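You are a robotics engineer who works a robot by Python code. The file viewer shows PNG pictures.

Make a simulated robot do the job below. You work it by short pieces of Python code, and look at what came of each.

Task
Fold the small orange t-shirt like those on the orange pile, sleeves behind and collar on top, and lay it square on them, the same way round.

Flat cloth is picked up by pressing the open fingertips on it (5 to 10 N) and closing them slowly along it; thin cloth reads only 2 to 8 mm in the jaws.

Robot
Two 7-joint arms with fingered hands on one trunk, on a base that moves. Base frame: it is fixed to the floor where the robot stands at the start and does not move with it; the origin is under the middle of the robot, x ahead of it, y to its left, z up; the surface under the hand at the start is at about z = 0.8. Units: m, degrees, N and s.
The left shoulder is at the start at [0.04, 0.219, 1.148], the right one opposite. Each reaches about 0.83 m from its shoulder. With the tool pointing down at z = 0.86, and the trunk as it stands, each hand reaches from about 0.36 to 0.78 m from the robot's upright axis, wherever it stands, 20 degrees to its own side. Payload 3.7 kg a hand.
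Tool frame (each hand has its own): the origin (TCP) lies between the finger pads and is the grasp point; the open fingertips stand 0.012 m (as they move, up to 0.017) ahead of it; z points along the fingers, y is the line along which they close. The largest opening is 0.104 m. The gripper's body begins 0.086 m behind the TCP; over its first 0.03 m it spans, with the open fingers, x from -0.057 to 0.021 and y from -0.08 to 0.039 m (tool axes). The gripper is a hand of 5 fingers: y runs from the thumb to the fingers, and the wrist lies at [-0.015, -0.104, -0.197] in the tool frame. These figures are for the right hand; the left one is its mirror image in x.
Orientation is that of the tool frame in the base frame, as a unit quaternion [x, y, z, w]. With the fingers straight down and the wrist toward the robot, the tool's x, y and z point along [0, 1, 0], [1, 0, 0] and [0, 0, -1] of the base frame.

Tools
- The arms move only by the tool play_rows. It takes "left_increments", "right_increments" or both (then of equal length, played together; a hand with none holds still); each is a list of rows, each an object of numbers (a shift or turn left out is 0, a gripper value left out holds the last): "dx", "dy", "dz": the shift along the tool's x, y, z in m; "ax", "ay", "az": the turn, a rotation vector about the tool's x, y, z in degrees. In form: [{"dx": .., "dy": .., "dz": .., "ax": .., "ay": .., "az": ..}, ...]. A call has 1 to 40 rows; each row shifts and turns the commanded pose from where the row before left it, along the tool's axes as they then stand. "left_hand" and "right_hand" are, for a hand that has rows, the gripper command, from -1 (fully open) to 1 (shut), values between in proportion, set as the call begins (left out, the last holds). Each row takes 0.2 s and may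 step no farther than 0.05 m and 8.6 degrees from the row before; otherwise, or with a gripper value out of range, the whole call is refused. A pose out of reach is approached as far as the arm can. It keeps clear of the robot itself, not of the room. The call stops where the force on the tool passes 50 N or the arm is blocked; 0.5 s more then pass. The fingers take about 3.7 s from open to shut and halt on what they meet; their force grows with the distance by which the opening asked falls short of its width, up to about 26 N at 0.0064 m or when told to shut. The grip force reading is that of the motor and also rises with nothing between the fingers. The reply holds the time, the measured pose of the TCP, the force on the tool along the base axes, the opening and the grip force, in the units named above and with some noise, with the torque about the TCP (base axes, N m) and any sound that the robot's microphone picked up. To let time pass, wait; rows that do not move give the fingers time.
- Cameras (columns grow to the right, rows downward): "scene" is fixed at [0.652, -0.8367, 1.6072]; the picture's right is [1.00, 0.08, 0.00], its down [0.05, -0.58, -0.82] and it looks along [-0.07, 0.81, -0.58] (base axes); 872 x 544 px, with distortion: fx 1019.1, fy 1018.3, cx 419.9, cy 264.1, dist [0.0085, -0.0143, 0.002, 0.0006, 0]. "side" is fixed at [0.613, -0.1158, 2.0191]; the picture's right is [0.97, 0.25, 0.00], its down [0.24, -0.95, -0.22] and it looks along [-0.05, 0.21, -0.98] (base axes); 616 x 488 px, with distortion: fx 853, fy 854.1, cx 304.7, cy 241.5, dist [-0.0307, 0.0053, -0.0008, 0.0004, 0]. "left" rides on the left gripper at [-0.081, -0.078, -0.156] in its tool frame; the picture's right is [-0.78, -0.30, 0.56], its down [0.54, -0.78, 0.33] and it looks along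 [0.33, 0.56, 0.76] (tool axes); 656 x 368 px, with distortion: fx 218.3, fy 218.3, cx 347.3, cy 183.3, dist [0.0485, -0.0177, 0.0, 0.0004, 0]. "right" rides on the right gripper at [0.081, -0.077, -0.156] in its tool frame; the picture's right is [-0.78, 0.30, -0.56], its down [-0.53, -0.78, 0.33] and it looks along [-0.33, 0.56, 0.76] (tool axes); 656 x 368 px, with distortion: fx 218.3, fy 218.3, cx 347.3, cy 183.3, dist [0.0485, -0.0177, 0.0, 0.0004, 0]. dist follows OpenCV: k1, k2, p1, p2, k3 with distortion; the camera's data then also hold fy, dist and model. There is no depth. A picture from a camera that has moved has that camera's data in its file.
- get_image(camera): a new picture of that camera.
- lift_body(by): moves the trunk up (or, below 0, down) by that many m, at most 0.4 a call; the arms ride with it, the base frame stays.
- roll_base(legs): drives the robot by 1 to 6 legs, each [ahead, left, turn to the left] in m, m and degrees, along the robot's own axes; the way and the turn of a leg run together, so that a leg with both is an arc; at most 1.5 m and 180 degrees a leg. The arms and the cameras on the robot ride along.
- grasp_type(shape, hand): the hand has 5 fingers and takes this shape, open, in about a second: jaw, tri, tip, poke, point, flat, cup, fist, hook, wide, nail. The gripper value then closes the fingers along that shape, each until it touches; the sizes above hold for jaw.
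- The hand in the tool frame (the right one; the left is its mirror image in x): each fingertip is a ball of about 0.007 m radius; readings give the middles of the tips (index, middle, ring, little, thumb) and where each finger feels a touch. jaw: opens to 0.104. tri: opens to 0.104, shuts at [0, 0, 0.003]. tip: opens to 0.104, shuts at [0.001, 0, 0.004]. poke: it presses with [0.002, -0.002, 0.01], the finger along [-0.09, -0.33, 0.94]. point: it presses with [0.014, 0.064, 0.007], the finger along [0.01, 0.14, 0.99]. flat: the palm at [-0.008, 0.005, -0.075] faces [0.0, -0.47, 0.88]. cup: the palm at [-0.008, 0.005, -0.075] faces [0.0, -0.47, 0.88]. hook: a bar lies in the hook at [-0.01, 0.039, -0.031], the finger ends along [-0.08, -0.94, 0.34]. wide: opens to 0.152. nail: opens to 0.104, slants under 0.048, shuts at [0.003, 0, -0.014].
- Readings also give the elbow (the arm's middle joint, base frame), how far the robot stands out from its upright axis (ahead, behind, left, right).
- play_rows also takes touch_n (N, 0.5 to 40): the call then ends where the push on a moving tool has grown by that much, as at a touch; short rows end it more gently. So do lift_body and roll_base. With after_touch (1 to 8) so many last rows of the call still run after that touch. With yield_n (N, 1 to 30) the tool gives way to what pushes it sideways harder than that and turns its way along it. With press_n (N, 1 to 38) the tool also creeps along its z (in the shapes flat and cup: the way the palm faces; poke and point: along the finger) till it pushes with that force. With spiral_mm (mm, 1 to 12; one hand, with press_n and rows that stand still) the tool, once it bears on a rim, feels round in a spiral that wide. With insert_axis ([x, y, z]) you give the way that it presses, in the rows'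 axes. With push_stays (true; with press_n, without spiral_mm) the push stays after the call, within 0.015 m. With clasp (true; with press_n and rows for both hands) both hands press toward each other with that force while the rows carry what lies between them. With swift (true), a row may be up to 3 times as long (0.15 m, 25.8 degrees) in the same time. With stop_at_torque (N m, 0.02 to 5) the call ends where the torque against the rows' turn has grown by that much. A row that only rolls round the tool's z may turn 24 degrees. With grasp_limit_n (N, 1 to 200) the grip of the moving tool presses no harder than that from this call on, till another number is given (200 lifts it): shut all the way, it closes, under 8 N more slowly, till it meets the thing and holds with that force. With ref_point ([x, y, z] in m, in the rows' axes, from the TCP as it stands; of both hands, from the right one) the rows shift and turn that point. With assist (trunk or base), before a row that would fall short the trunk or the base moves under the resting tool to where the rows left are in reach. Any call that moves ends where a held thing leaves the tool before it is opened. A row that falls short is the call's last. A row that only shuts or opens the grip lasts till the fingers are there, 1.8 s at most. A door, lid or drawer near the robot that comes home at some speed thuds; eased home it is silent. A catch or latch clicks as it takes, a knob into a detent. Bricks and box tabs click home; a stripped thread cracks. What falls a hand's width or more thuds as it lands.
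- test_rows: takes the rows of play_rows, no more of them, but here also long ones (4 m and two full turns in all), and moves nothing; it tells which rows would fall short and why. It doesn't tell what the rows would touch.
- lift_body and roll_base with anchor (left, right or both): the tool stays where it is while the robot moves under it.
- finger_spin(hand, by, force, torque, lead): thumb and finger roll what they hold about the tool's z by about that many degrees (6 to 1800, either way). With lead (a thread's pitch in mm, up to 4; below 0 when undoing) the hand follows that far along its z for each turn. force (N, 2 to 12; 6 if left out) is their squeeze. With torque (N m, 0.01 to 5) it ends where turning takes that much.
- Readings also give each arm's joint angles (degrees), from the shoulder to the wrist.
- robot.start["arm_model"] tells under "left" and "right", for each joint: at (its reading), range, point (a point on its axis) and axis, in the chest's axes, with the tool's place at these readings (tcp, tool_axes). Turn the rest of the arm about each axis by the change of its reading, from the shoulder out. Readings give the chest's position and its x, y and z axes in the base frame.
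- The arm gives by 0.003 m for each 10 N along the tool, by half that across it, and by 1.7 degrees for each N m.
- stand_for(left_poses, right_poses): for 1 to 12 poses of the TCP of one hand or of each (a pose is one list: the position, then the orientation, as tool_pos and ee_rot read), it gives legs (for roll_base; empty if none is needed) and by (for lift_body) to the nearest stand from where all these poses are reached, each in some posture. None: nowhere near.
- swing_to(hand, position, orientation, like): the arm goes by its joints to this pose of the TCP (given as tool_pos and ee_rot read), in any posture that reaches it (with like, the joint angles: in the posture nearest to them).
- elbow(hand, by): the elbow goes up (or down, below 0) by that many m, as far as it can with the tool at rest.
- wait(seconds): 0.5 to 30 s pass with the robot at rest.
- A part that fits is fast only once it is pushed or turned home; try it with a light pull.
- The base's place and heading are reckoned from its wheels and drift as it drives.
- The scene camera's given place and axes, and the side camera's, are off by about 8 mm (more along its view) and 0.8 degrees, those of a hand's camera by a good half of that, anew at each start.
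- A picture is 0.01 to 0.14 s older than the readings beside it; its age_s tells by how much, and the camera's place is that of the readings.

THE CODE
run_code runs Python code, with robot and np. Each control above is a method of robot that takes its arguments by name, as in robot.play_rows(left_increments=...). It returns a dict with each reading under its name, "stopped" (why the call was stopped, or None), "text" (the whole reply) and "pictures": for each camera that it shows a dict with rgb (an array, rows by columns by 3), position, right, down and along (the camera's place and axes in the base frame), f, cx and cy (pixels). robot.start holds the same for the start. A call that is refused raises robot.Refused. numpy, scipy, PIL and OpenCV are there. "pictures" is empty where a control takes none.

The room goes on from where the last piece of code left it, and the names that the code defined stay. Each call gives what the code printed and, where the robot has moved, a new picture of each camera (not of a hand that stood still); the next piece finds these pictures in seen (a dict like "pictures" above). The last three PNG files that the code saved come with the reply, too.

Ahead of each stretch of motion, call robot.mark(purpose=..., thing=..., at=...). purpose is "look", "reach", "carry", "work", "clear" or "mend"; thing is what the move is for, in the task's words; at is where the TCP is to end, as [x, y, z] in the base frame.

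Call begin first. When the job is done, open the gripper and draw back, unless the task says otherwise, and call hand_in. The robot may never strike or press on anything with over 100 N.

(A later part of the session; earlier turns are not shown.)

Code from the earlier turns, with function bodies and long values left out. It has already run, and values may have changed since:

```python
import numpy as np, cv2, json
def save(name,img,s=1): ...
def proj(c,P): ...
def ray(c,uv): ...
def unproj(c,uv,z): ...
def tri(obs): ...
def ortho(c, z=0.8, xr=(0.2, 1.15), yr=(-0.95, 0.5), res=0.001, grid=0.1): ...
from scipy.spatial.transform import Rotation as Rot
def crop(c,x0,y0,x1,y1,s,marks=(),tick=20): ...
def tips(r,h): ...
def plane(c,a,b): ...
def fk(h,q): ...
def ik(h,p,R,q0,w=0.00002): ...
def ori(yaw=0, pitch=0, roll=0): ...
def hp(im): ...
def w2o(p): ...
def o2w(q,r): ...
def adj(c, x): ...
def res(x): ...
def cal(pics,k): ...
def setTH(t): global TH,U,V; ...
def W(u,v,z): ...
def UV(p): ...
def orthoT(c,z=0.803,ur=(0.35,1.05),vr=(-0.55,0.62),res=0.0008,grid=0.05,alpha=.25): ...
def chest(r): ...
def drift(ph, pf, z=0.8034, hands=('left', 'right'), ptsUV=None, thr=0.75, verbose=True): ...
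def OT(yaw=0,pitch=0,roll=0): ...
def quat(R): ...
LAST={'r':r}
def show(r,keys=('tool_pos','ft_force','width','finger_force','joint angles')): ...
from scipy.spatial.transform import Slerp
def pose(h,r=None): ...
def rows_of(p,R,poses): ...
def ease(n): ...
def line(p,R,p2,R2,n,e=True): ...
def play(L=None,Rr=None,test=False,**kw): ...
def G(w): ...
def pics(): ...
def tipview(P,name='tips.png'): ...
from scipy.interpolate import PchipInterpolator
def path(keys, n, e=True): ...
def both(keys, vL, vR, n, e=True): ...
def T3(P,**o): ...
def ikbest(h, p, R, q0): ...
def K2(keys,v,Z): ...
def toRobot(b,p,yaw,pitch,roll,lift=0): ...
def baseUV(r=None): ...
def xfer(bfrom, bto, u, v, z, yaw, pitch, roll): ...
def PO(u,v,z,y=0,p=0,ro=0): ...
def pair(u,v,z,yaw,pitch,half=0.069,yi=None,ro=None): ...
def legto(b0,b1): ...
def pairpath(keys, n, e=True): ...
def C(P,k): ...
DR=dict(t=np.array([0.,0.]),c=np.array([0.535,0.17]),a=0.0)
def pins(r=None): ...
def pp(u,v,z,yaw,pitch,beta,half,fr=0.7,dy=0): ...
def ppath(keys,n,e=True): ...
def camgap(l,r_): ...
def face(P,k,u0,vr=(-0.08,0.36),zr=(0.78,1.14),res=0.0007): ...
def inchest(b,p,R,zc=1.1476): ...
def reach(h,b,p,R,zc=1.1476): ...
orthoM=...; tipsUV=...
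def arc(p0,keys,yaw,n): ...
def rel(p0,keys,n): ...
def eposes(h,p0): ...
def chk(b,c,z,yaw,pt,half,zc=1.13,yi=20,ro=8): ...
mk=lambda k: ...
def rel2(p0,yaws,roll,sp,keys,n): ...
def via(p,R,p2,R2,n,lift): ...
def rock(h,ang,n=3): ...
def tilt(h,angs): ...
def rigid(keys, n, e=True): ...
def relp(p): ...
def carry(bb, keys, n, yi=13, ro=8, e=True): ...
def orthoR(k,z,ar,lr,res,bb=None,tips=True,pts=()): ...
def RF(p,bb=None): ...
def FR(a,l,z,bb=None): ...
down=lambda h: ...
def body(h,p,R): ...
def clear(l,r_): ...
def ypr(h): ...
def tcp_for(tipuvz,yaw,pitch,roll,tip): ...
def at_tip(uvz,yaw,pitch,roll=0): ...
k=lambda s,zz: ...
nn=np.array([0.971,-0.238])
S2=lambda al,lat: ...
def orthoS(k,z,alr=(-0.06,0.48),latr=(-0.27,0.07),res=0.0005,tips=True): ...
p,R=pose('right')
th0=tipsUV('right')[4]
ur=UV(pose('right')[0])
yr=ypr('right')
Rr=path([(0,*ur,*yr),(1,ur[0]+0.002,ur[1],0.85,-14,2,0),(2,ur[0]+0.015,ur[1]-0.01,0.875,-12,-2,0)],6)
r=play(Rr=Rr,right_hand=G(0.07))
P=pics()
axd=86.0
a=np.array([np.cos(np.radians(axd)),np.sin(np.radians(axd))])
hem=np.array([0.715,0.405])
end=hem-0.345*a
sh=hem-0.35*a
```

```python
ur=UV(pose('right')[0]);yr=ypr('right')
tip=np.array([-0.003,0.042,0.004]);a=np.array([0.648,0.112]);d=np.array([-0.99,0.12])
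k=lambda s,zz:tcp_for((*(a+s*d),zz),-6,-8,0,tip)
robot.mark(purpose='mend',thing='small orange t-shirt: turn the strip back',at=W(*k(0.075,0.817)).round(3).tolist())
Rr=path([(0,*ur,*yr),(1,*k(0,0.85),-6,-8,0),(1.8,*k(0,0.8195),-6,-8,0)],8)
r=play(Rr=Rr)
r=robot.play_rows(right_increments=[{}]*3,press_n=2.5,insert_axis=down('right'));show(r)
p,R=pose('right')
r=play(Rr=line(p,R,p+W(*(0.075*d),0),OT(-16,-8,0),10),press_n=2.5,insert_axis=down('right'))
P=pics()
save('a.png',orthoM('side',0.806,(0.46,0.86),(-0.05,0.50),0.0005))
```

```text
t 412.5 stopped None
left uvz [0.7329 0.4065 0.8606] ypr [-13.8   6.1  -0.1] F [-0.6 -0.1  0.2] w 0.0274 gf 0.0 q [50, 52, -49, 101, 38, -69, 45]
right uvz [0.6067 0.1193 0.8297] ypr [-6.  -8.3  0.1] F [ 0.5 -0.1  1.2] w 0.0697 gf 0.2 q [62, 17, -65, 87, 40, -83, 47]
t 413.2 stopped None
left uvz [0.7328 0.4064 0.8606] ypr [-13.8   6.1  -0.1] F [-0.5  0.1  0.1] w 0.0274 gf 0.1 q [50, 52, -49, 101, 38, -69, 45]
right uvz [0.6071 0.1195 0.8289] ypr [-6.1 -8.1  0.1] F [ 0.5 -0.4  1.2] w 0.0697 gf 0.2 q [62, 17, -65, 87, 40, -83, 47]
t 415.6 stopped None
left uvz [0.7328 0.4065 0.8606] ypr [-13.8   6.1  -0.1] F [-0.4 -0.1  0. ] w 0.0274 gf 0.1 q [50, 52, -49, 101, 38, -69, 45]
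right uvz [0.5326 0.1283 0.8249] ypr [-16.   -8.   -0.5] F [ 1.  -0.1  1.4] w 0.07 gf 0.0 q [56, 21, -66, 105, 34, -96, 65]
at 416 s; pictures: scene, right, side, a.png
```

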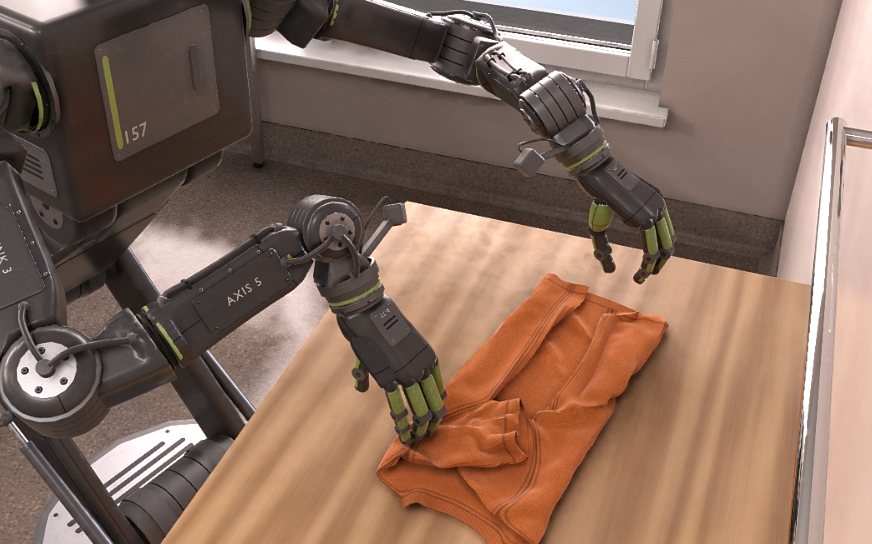

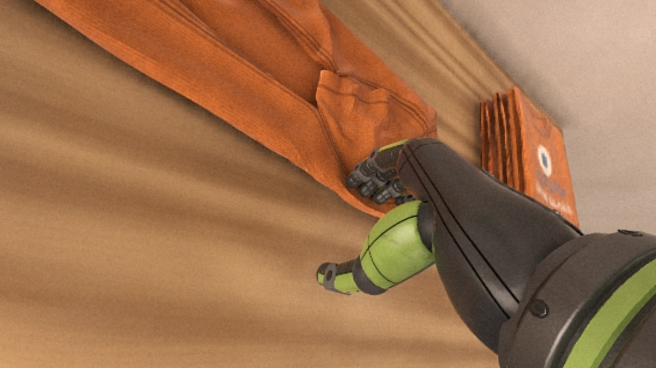

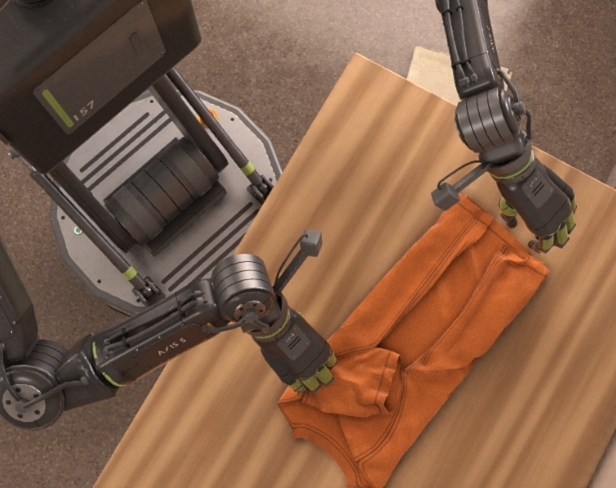

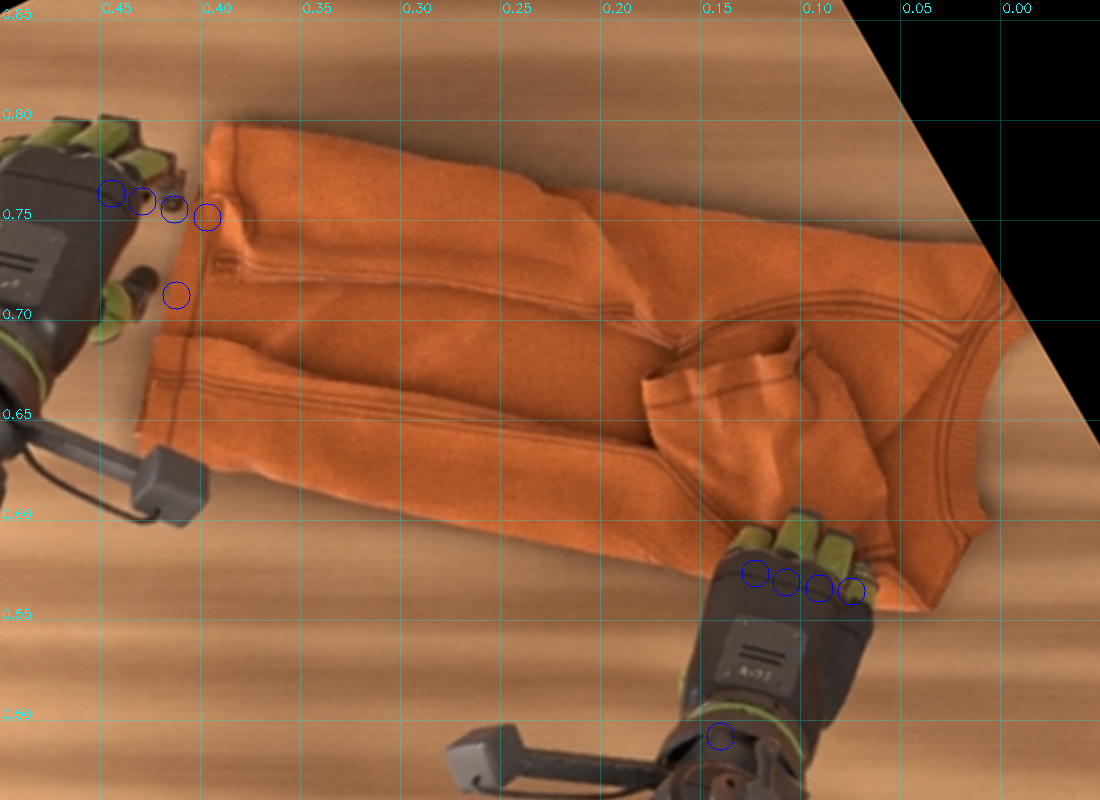

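```python
ur=UV(pose('right')[0]);yr=ypr('right');ul=UV(pose('left')[0]);yl=ypr('left')
axd=79.5;a=np.array([np.cos(np.radians(axd)),np.sin(np.radians(axd))]);hem=np.array([0.716,0.398]);end=hem-0.345*a;sh=hem-0.35*a
for hd in (36,40,44):
    for dv in (0.29,0.32,0.35):
        b=(0.21,hem[1]-dv,hd);s=chk(b,hem,0.815,axd,0,0.055,1.13,22,8)
        b2=(b[0]-0.2*a[0],b[1]-0.215*a[1]-0.02,hd);s2=chk(b2,end,0.84,axd,18,0.055,1.13,22,8);s3=chk(b2,sh,0.82,axd,8,0.064,1.13,16,8)
        print(hd,dv,s,s2,s3)
for hf,yi in((0.053,24),(0.055,22),(0.058,20),(0.064,16),(0.066,13),(0.06,20)):
    l,r_=pair(*hem,0.815,axd,0,hf,yi,8);print(hf,yi,round(camgap(l,r_),3),round(clear(l,r_),3))
print(LAST['r']['text'][-900:])
```

```text
36 0.29 [(0.0, 7, 86, -92), (0.0, 14, 42, -74)] [(0.0, -11, 90, -100), (0.0, 42, 85, -63)] [(0.0, -7, 91, -100), (0.0, 42, 82, -64)]
36 0.32 [(0.0, 10, 85, -90), (0.0, 7, 29, -73)] [(0.0, -6, 92, -100), (0.0, 39, 81, -60)] [(0.0, -1, 93, -100), (0.0, 37, 78, -64)]
36 0.35 [(0.0, 13, 84, -87), (0.005, -1, 7, -67)] [(0.0, 0, 94, -100), (0.0, 34, 77, -61)] [(0.0, 3, 94, -100), (0.0, 33, 74, -64)]
40 0.29 [(0.0, 3, 82, -90), (0.0, 22, 51, -73)] [(0.0, -14, 87, -100), (0.0, 47, 89, -62)] [(0.0, -10, 88, -100), (0.0, 48, 86, -62)]
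40 0.32 [(0.0, 5, 81, -87), (0.0, 16, 41, -73)] [(0.0, -9, 89, -100), (0.0, 44, 86, -60)] [(0.0, -5, 89, -100), (0.0, 44, 83, -62)]
40 0.35 [(0.0, 8, 79, -84), (0.0, 7, 25, -71)] [(0.0, -3, 91, -100), (0.0, 39, 82, -60)] [(0.0, 0, 90, -100), (0.0, 39, 78, -62)]
44 0.29 [(0.0, -1, 78, -88), (0.0, 29, 57, -73)] [(0.0, -17, 84, -100), (0.0, 52, 93, -60)] [(0.0, -13, 84, -100), (0.0, 55, 90, -58)]
44 0.32 [(0.0, 0, 76, -85), (0.0, 23, 49, -72)] [(0.0, -12, 86, -100), (0.0, 49, 89, -59)] [(0.0, -9, 86, -100), (0.0, 50, 87, -59)]
44 0.35 [(0.0, 3, 74, -82), (0.0, 16, 38, -72)] [(0.0, -7, 87, -100), (0.0, 45, 86, -58)] [(0.0, -4, 87, -100), (0.0, 45, 83, -60)]
0.053 24 0.067 0.016
0.055 22 0.064 0.013
0.058 20 0.062 0.012
0.064 16 0.061 0.01
0.066 13 0.054 0.004
0.06 20 0.066 0.016
032]]
left_joint angles: [50.0, 52.1, -48.9, 100.7, 38.5, -69.2, 45.2]
left_elbow: [0.603, 0.5388, 0.999]
right_tool_pos: [0.5475, -0.0187, 0.8249]
right_ee_rot: [0.87, 0.488, -0.038, -0.059]
right_ft_force: [0.9, -0.4, 1.4]
right_moment: [0.04, 0.06, 0.02]
right_width: 0.07
right_finger_force: 0.0
right_shape: jaw
right_fingertips: [[0.0052, 0.0419, 0.0044], [-0.0105, 0.0417, 0.0044], [-0.0275, 0.0427, -0.0005], [-0.0436, 0.0439, -0.0128], [-0.0003, -0.0423, 0.003]]
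right_joint angles: [56.1, 21.1, -65.6, 105.3, 33.8, -96.1, 64.7]
right_elbow: [0.2431, -0.1549, 0.9601]
right joints allow a turn about the tool's z of: [130.0, -170.0]
trunk travel left (down, up): [-0.359, 0.112]
robot x, y, heading: [0.1739, 0.2721, -34.2]
stands out: [0.63, 0.37, 0.54, 0.38]
chest position: [0.1772, 0.2726, 1.121]
chest axes: [[0.8293, -0.5588, -0.002], [0.5588, 0.8293, -0.0012], [0.0024, -0.0001, 1.0]]
at 416 s; pictures: none, as the robot has not moved
```

```python
b0=baseUV();b1=(0.21,0.08,42.0)
hx=xfer(b1,b0,0.712,0.375,0.905,78,0,0);print(hx)
l,r_=pair(hx[0],hx[1],0.905,hx[3],0,0.062,20,8)
def upath(h,tgt,n,up=0.03,frac=0.22):
    p,R=pose(h);S=ease(n);sl=Slerp([0,1],Rot.from_matrix([R,tgt[1]]))
    f=PchipInterpolator([0,frac,1],np.array([p,p+[0,0,up]+0.02*(tgt[0]-p),tgt[0]]));g=PchipInterpolator([0,frac,1],[0,0.03,1])
    return [(f(s),sl(min(1,max(0,float(g(s))))).as_matrix()) for s in S]
L=upath('left',l,18,0.03,0.1);Rr=upath('right',r_,18,0.04,0.25)
print(min(clear(a,b) for a,b in zip(L,Rr)),min(camgap(a,b) for a,b in zip(L,Rr)))
leg=legto(b0,b1);leg[2]/=1.03;print(leg)
robot.mark(purpose='reach',thing='small orange t-shirt: both hem corners',at=W(0.66,0.41,0.815).round(3).tolist())
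t=play(L,Rr,test=True)
if 'every row is in reach' in t['text']:
    r=play(L,Rr,left_hand=G(0.032),right_hand=G(0.032))
P=pics()
save('a.png',orthoM('side',0.806,(0.46,0.86),(-0.05,0.50),0.0005))
```

```text
(np.float64(0.5977901998274822), np.float64(0.015265648423060274), 0.905, np.float64(17.299999999999997), 0, 0)
0.01472082753601972 0.06472812183713507
[0.0698101640084127, -0.2591673547037424, 58.932038834951456]
every row is in reach
left fingertips at the last pose, as now bent (base frame): [[0.595, -0.095, 0.902], [0.6, -0.079, 0.899], [0.606, -0.063, 0.901], [0.613, -0.048, 0.911], [0.558, -0.077, 0.902]]
right fingertips at the last pose, as now bent (base frame): [[0.618, -0.186, 0.906], [0.624, -0.202, 0.903], [0.63, -0.217, 0.905], [0.638, -0.233, 0.915], [0.541, -0.223, 0.906]]
t 420.4 stopped None
left uvz [0.5795 0.0745 0.9049] ypr [-2.5 -0.1 -8. ] F [-0.2  0.1  0.4] w 0.0322 gf 0.1 q [66, 1, -64, 88, 24, -102, 83]
right uvz [ 0.615  -0.0457  0.9085] ypr [37.3  0.4  8.3] F [ 0.7 -0.2  0.7] w 0.0323 gf 0.0 q [68, 30, -46, 62, 83, -80, -31]
at 420 s; pictures: scene, right, left, side, a.png
```

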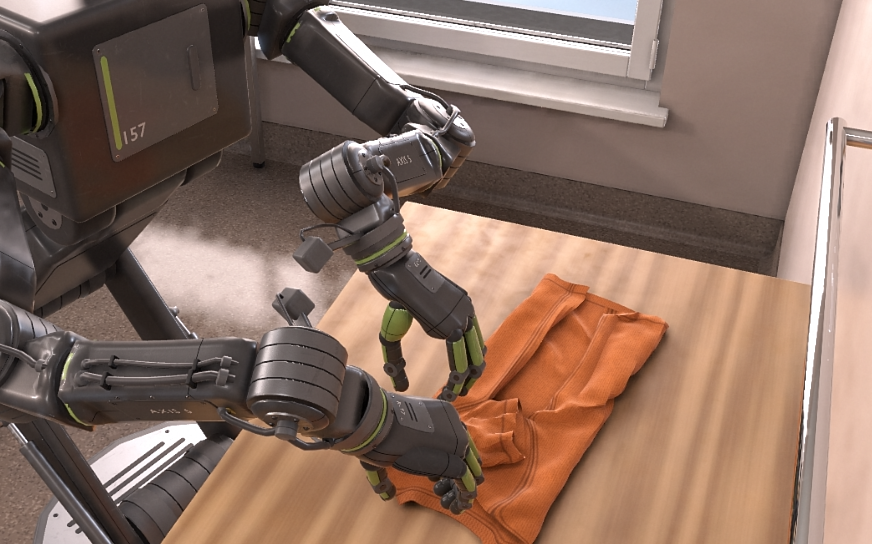

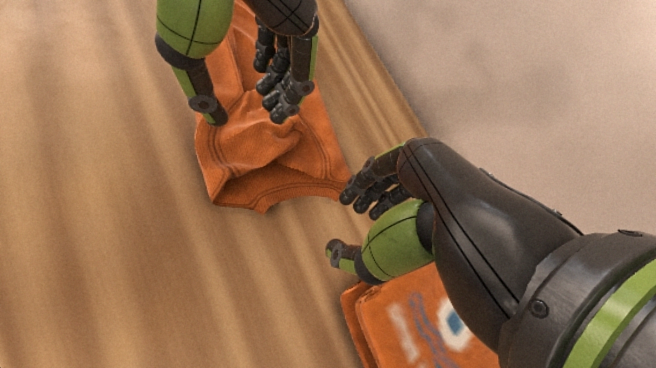

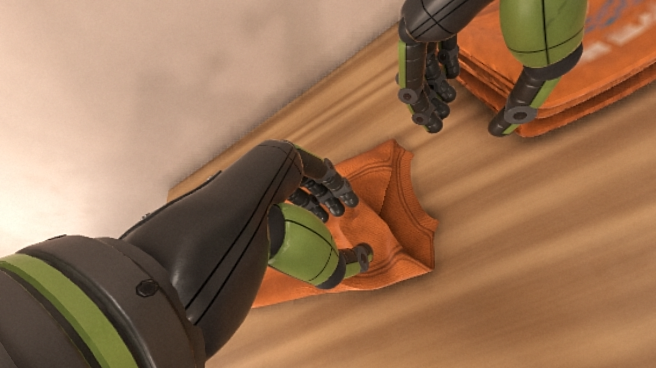

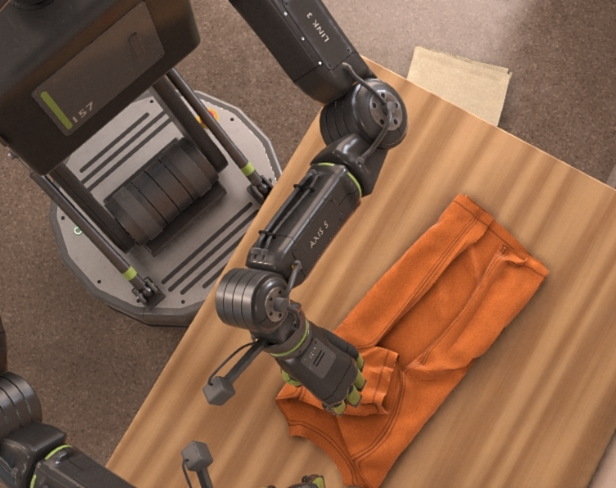

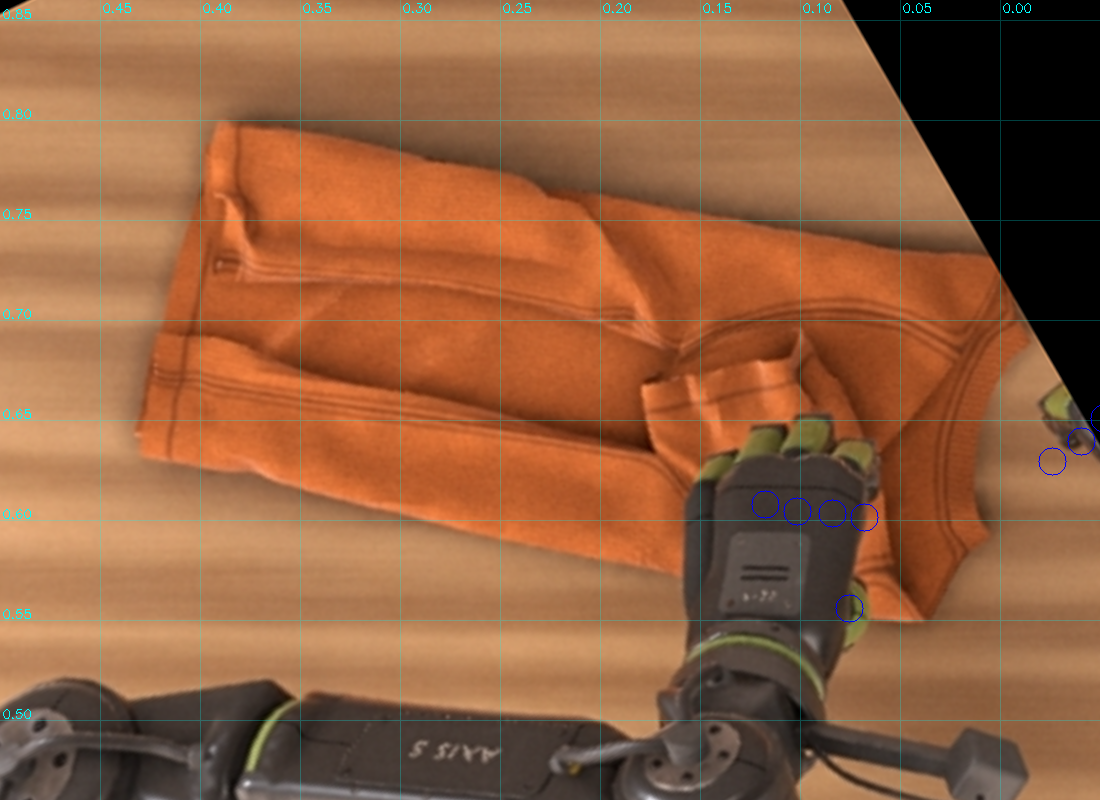

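```python
r=robot.roll_base(legs=[leg]);show(r);print(baseUV())
P=pics()
save('a.png',np.vstack([np.hstack([orthoM(k,0.806,(0.58,0.86),(0.22,0.50),0.0005) for k in ks]) for ks in (('left','right'),('side','scene'))]))
```

```text
t 423.5 stopped None
left uvz [0.6543 0.3744 0.9046] ypr [57.2 -0.1 -8.1] F [-0.3  0.   0.2] w 0.0322 gf 0.1 q [66, 1, -64, 88, 24, -102, 83]
right uvz [0.7766 0.3446 0.9089] ypr [97.   0.2  8.2] F [0.5 0.2 0.5] w 0.0323 gf 0.1 q [68, 30, -46, 62, 83, -80, -31]
[ 0.2107158   0.07576696 41.4       ]
at 423 s; pictures: scene, right, left, side, a.png
```

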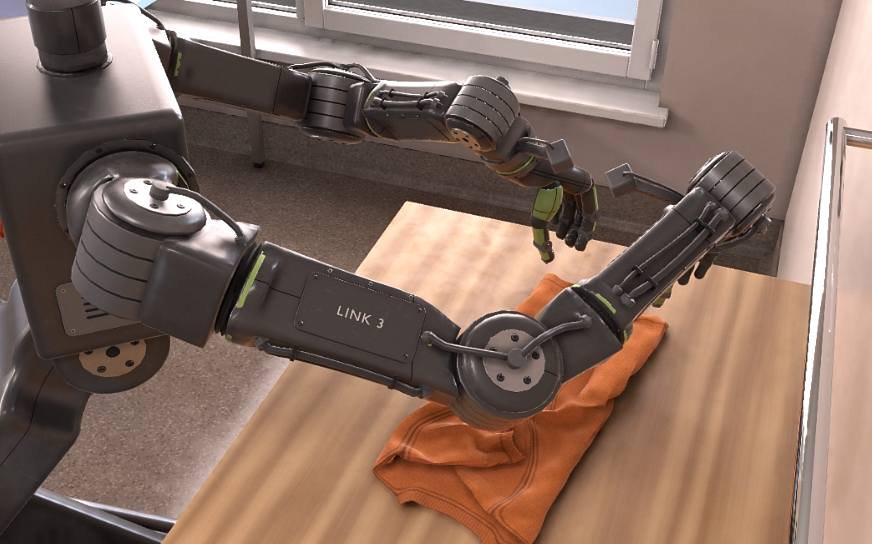

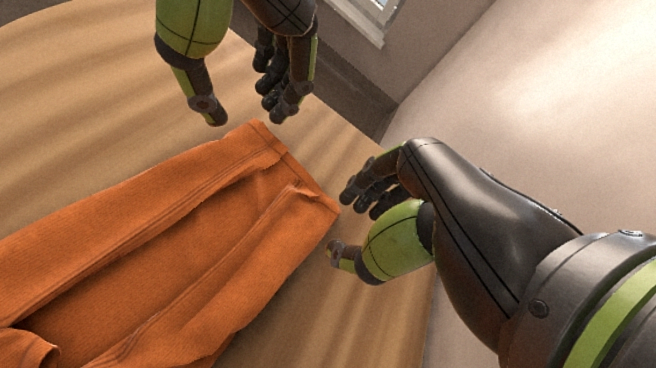

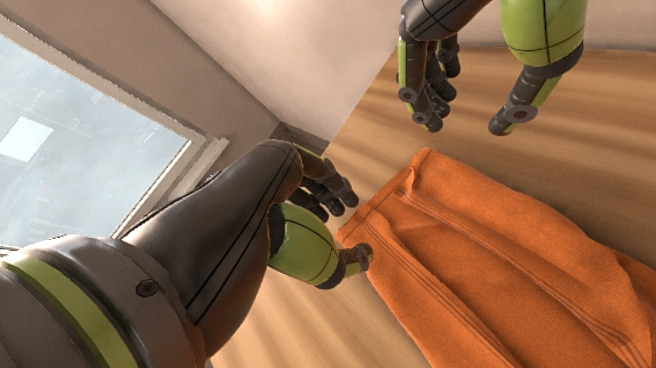

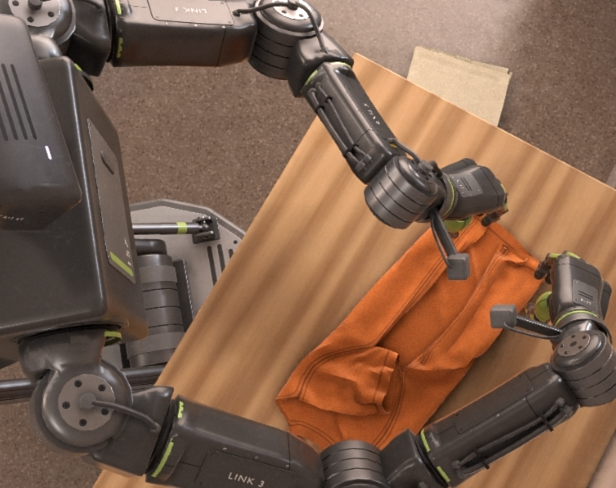

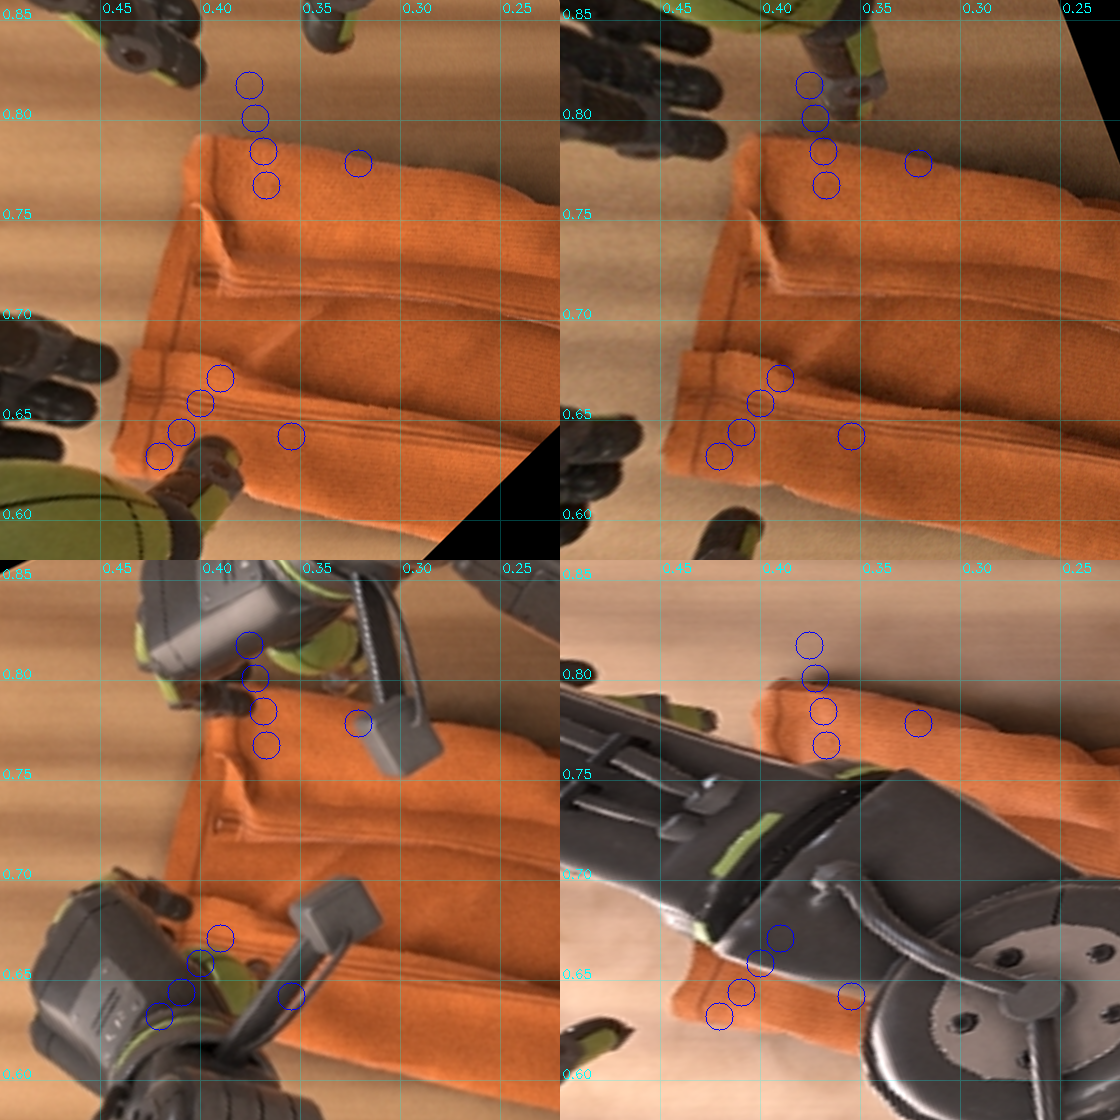

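```python
print(DR)
l,r_=pair(0.7057,0.4124,0.822,77.3,0,0.057,21,8);lh,rh=pair(0.7057,0.4124,0.85,77.3,0,0.057,21,8)
def two(h,mid,tgt,n):
    p,R=pose(h);S=ease(n);sl=Slerp([0,1],Rot.from_matrix([R,tgt[1]]));f=PchipInterpolator([0,0.7,1],np.array([p,mid[0],tgt[0]]))
    return [(f(s),sl(min(1,s/0.7)).as_matrix()) for s in S]
L=two('left',lh,l,9);Rr=two('right',rh,r_,9)
print(min(clear(a,b) for a,b in zip(L,Rr)),min(camgap(a,b) for a,b in zip(L,Rr)))
t=play(L,Rr,test=True)
if 'every row is in reach' in t['text']:
    r=play(L,Rr)
P=pics()
save('a.png',np.hstack([orthoM(k,0.806,(0.60,0.83),(0.33,0.49),0.0003) for k in ('left','right')]))
```

```text
{'t': array([-0.004, -0.01 ]), 'c': array([0.68, 0.39]), 'a': 0.0}
0.01355487061544898 0.06390803475600625
every row is in reach
left fingertips at the last pose, as now bent (base frame): [[0.762, 0.245, 0.819], [0.751, 0.258, 0.817], [0.74, 0.271, 0.818], [0.731, 0.285, 0.828], [0.723, 0.219, 0.819]]
right fingertips at the last pose, as now bent (base frame): [[0.836, 0.206, 0.824], [0.853, 0.204, 0.822], [0.87, 0.203, 0.823], [0.887, 0.203, 0.833], [0.837, 0.159, 0.824]]
t 426.4 stopped None
left uvz [0.6508 0.4242 0.8218] ypr [56.1 -0.  -8.2] F [-0.5  0.1  0.4] w 0.0322 gf 0.1 q [58, 7, -66, 84, 20, -88, 79]
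right uvz [0.7608 0.4006 0.8274] ypr [98.5 -0.2  8.1] F [0.4 0.4 1. ] w 0.0323 gf 0.0 q [65, 18, -48, 47, 79, -72, -40]
at 426 s; pictures: scene, right, left, side, a.png
```

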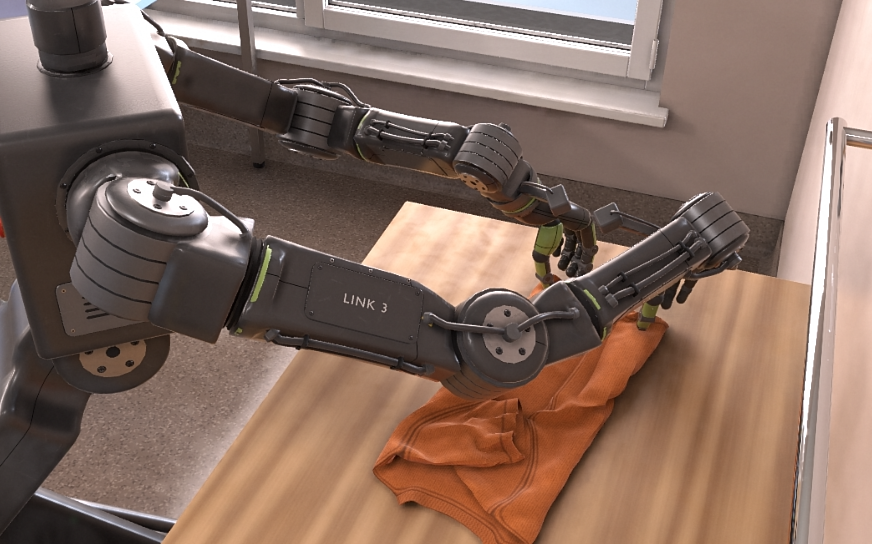

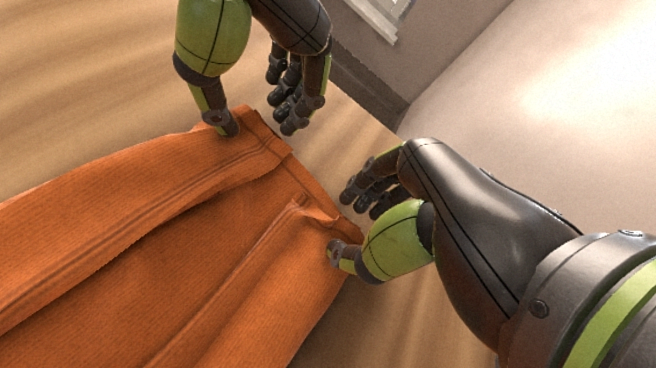

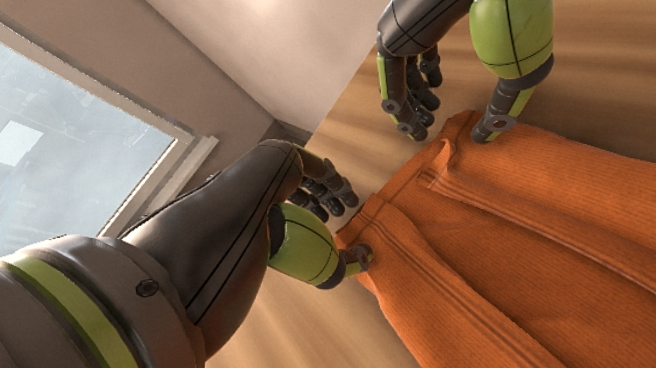

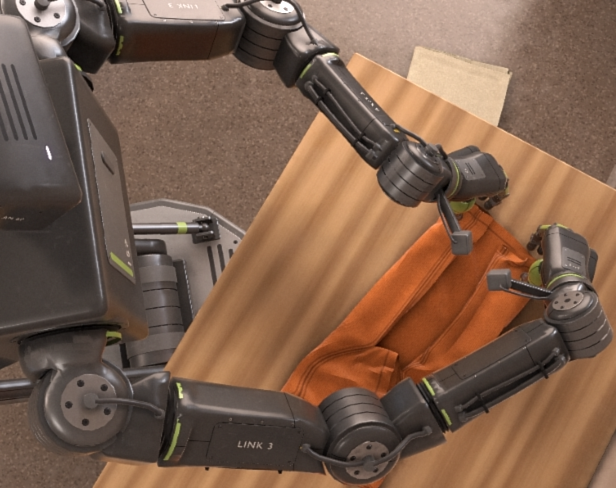

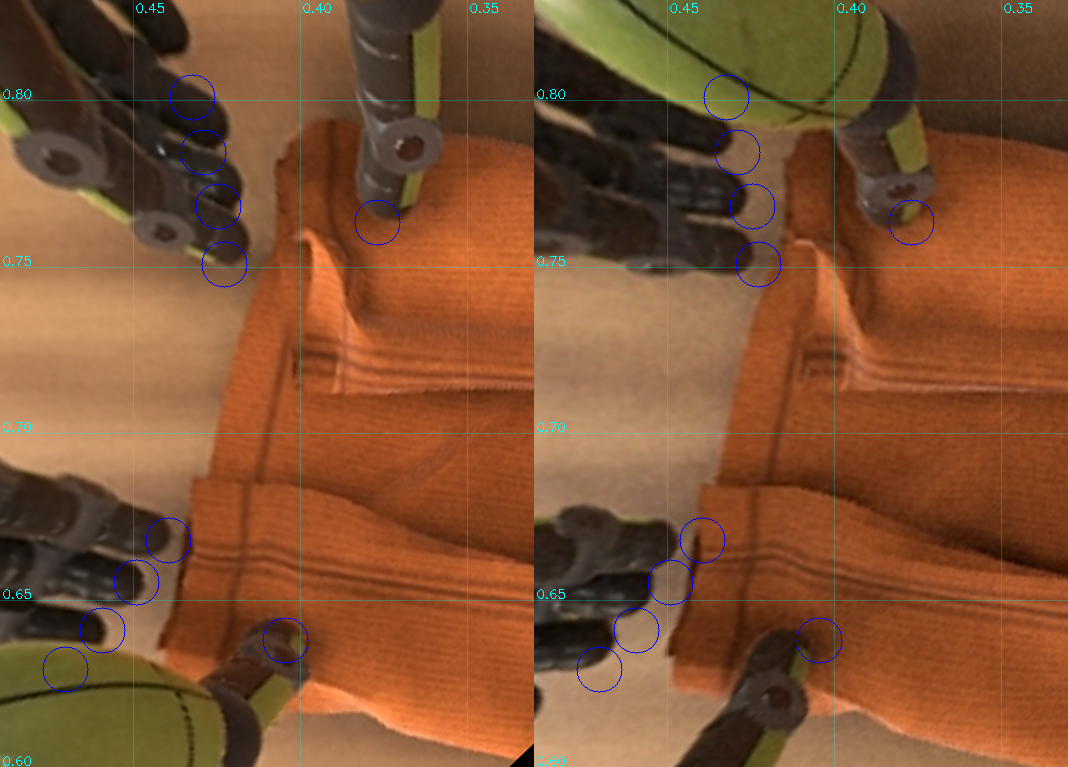

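```python
DR['t']=DR['t']+np.array([-0.008,0.012])
(pl,Rl),(pr,Rr_)=pose('left'),pose('right')
r=play(line(pl,Rl,pl+W(-0.0003,-0.001,-0.005),Rl,1),line(pr,Rr_,pr+W(-0.0006,-0.003,-0.005),Rr_,1))
r=robot.play_rows(left_increments=[{}]*4,right_increments=[{}]*4,press_n=7);show(r)
r=robot.play_rows(left_increments=[{}]*8,right_increments=[{}]*8,press_n=7,left_hand=1,right_hand=1);show(r)
P=pics();tipview(P)
save('a.png',np.hstack([orthoM(k,0.806,(0.52,0.86),(0.10,0.49),0.0006) for k in ('left','right')]))
```

```text
t 427.1 stopped None
left uvz [0.6503 0.4236 0.8177] ypr [56.1 -0.  -8.2] F [-0.4  0.1  0.4] w 0.0322 gf 0.0 q [58, 8, -67, 84, 20, -87, 80]
right uvz [0.7596 0.3974 0.8223] ypr [98.4 -0.1  8.3] F [0.4 0.3 0.6] w 0.0323 gf 0.1 q [64, 19, -48, 48, 79, -71, -40]
t 428.4 stopped None
left uvz [0.6507 0.4234 0.8136] ypr [56.  -0.1 -8.3] F [-2.1  0.6  6.8] w 0.0306 gf 0.0 q [58, 7, -67, 83, 20, -87, 80]
right uvz [0.7589 0.397  0.8171] ypr [98.3 -0.1  8.2] F [1.6 0.3 6.5] w 0.0313 gf 0.0 q [64, 18, -48, 47, 79, -71, -40]
t 431.7 stopped None
left uvz [0.6514 0.4227 0.8128] ypr [56.   0.  -8.3] F [-0.9 -1.   7.5] w 0.0 gf 25.8 q [58, 7, -67, 83, 20, -86, 80]
right uvz [0.7593 0.3967 0.8174] ypr [98.3 -0.1  8.2] F [ 0.7 -0.   6.1] w 0.0 gf 25.2 q [64, 18, -48, 47, 79, -71, -41]
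at 432 s; pictures: scene, right, left, side, tips.png, a.png
```

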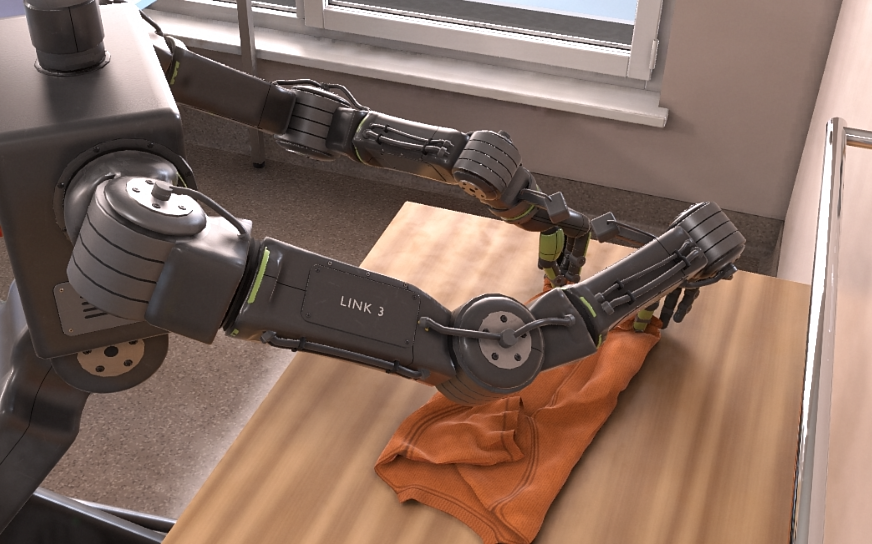

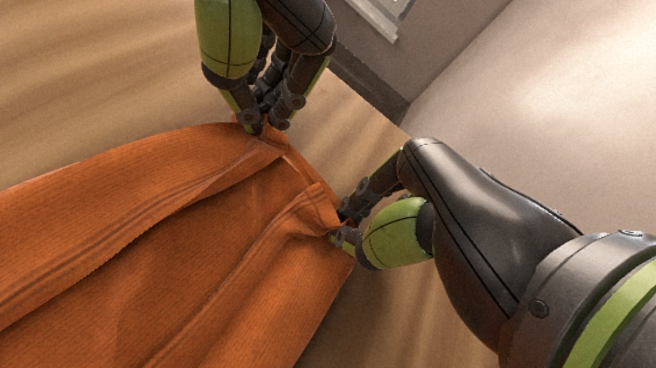

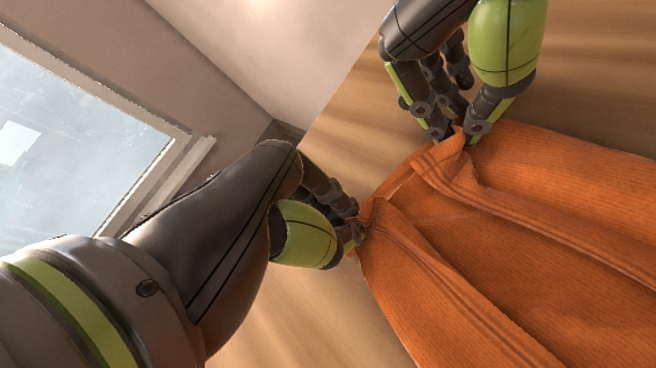

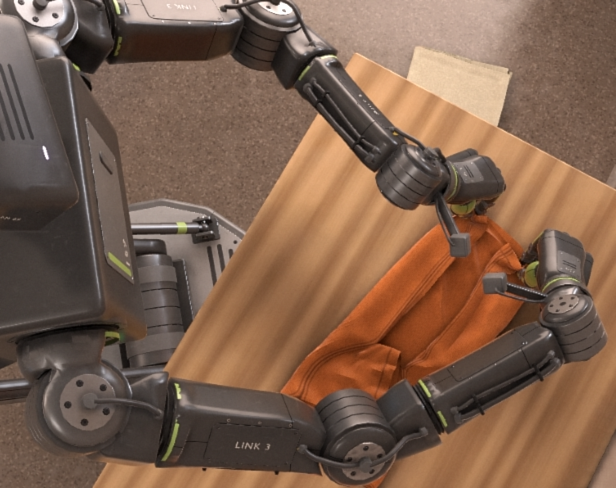

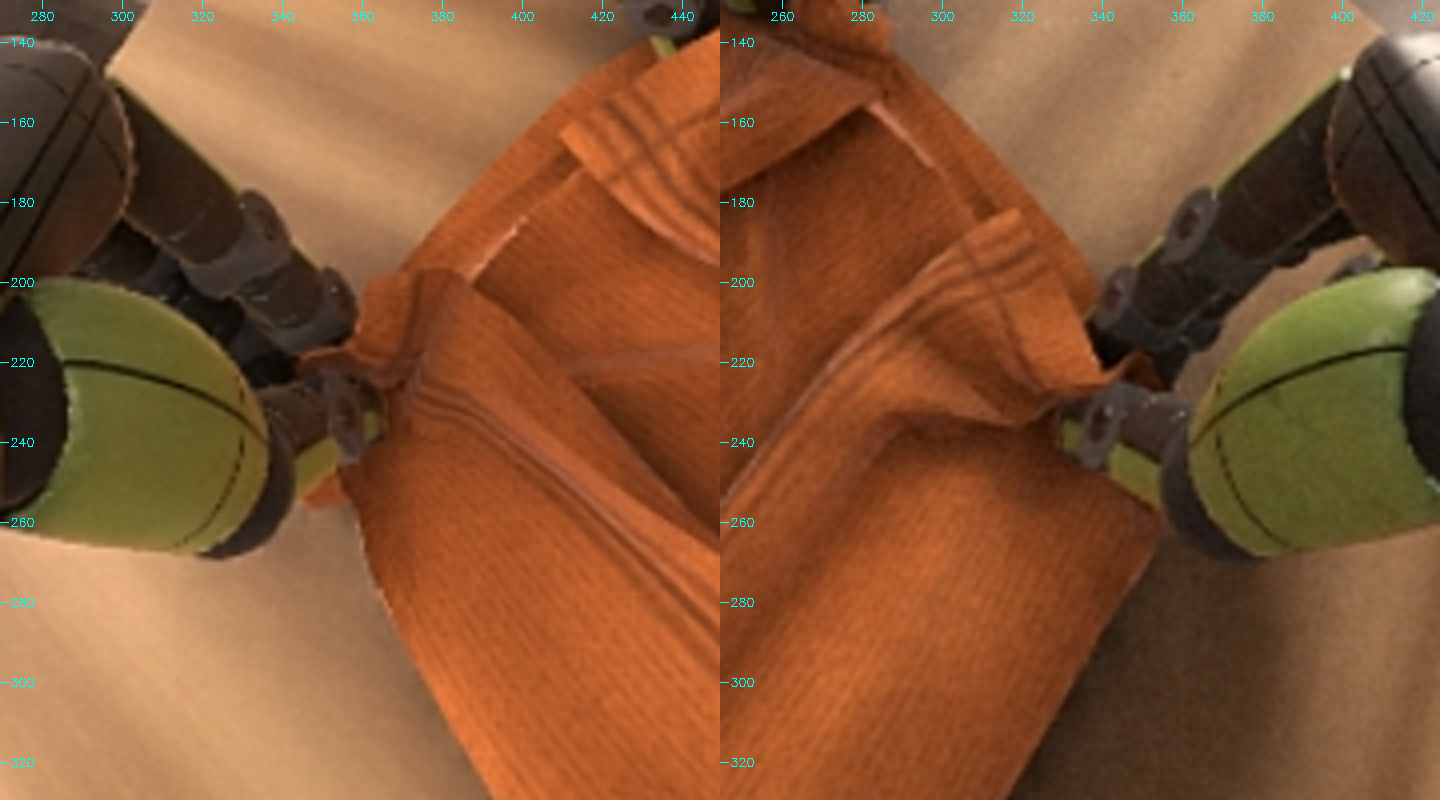

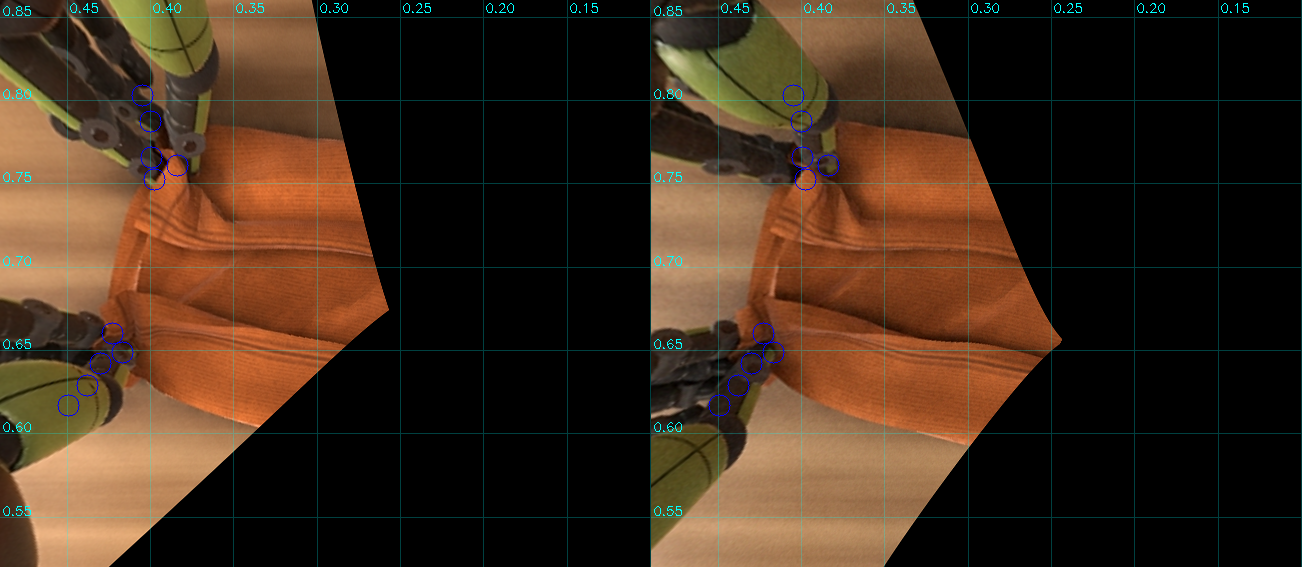

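```python
a=np.array([np.cos(np.radians(79.4)),np.sin(np.radians(79.4))])
robot.mark(purpose='work',thing='small orange t-shirt: fold the hem up to the shoulders',at=W(0.586,0.09,0.83).round(3).tolist())
L,Rr=rigid([(0,0,0,0,0,0,0),(1,*(-0.008*a),0.035,0.3,2,0),(2,*(-0.035*a),0.085,1,6,0),(3,*(-0.075*a),0.115,2,10,0)],10)
t=play(L,Rr,test=True)
if 'every row is in reach' in t['text']:
    r=play(L,Rr)
P=pics();tipview(P)
```

```text
every row is in reach
left fingertips at the last pose, as now bent (base frame): [[0.716, 0.163, 0.92], [0.7, 0.175, 0.92], [0.689, 0.185, 0.922], [0.679, 0.197, 0.933], [0.704, 0.159, 0.921]]
right fingertips at the last pose, as now bent (base frame): [[0.799, 0.117, 0.925], [0.812, 0.116, 0.924], [0.833, 0.112, 0.925], [0.849, 0.11, 0.937], [0.803, 0.102, 0.923]]
t 434.3 stopped None
left uvz [0.6384 0.3477 0.9236] ypr [57.9  9.2 -4.5] F [-0.3 -0.2 -0.1] w 0.0 gf 25.7 q [68, -2, -71, 94, 18, -110, 88]
right uvz [0.7452 0.3247 0.9277] ypr [100.7   9.5   4.5] F [0.6 0.6 0.3] w 0.0 gf 26.0 q [58, 37, -38, 81, 86, -76, -30]
at 434 s; pictures: scene, right, left, side, tips.png
```

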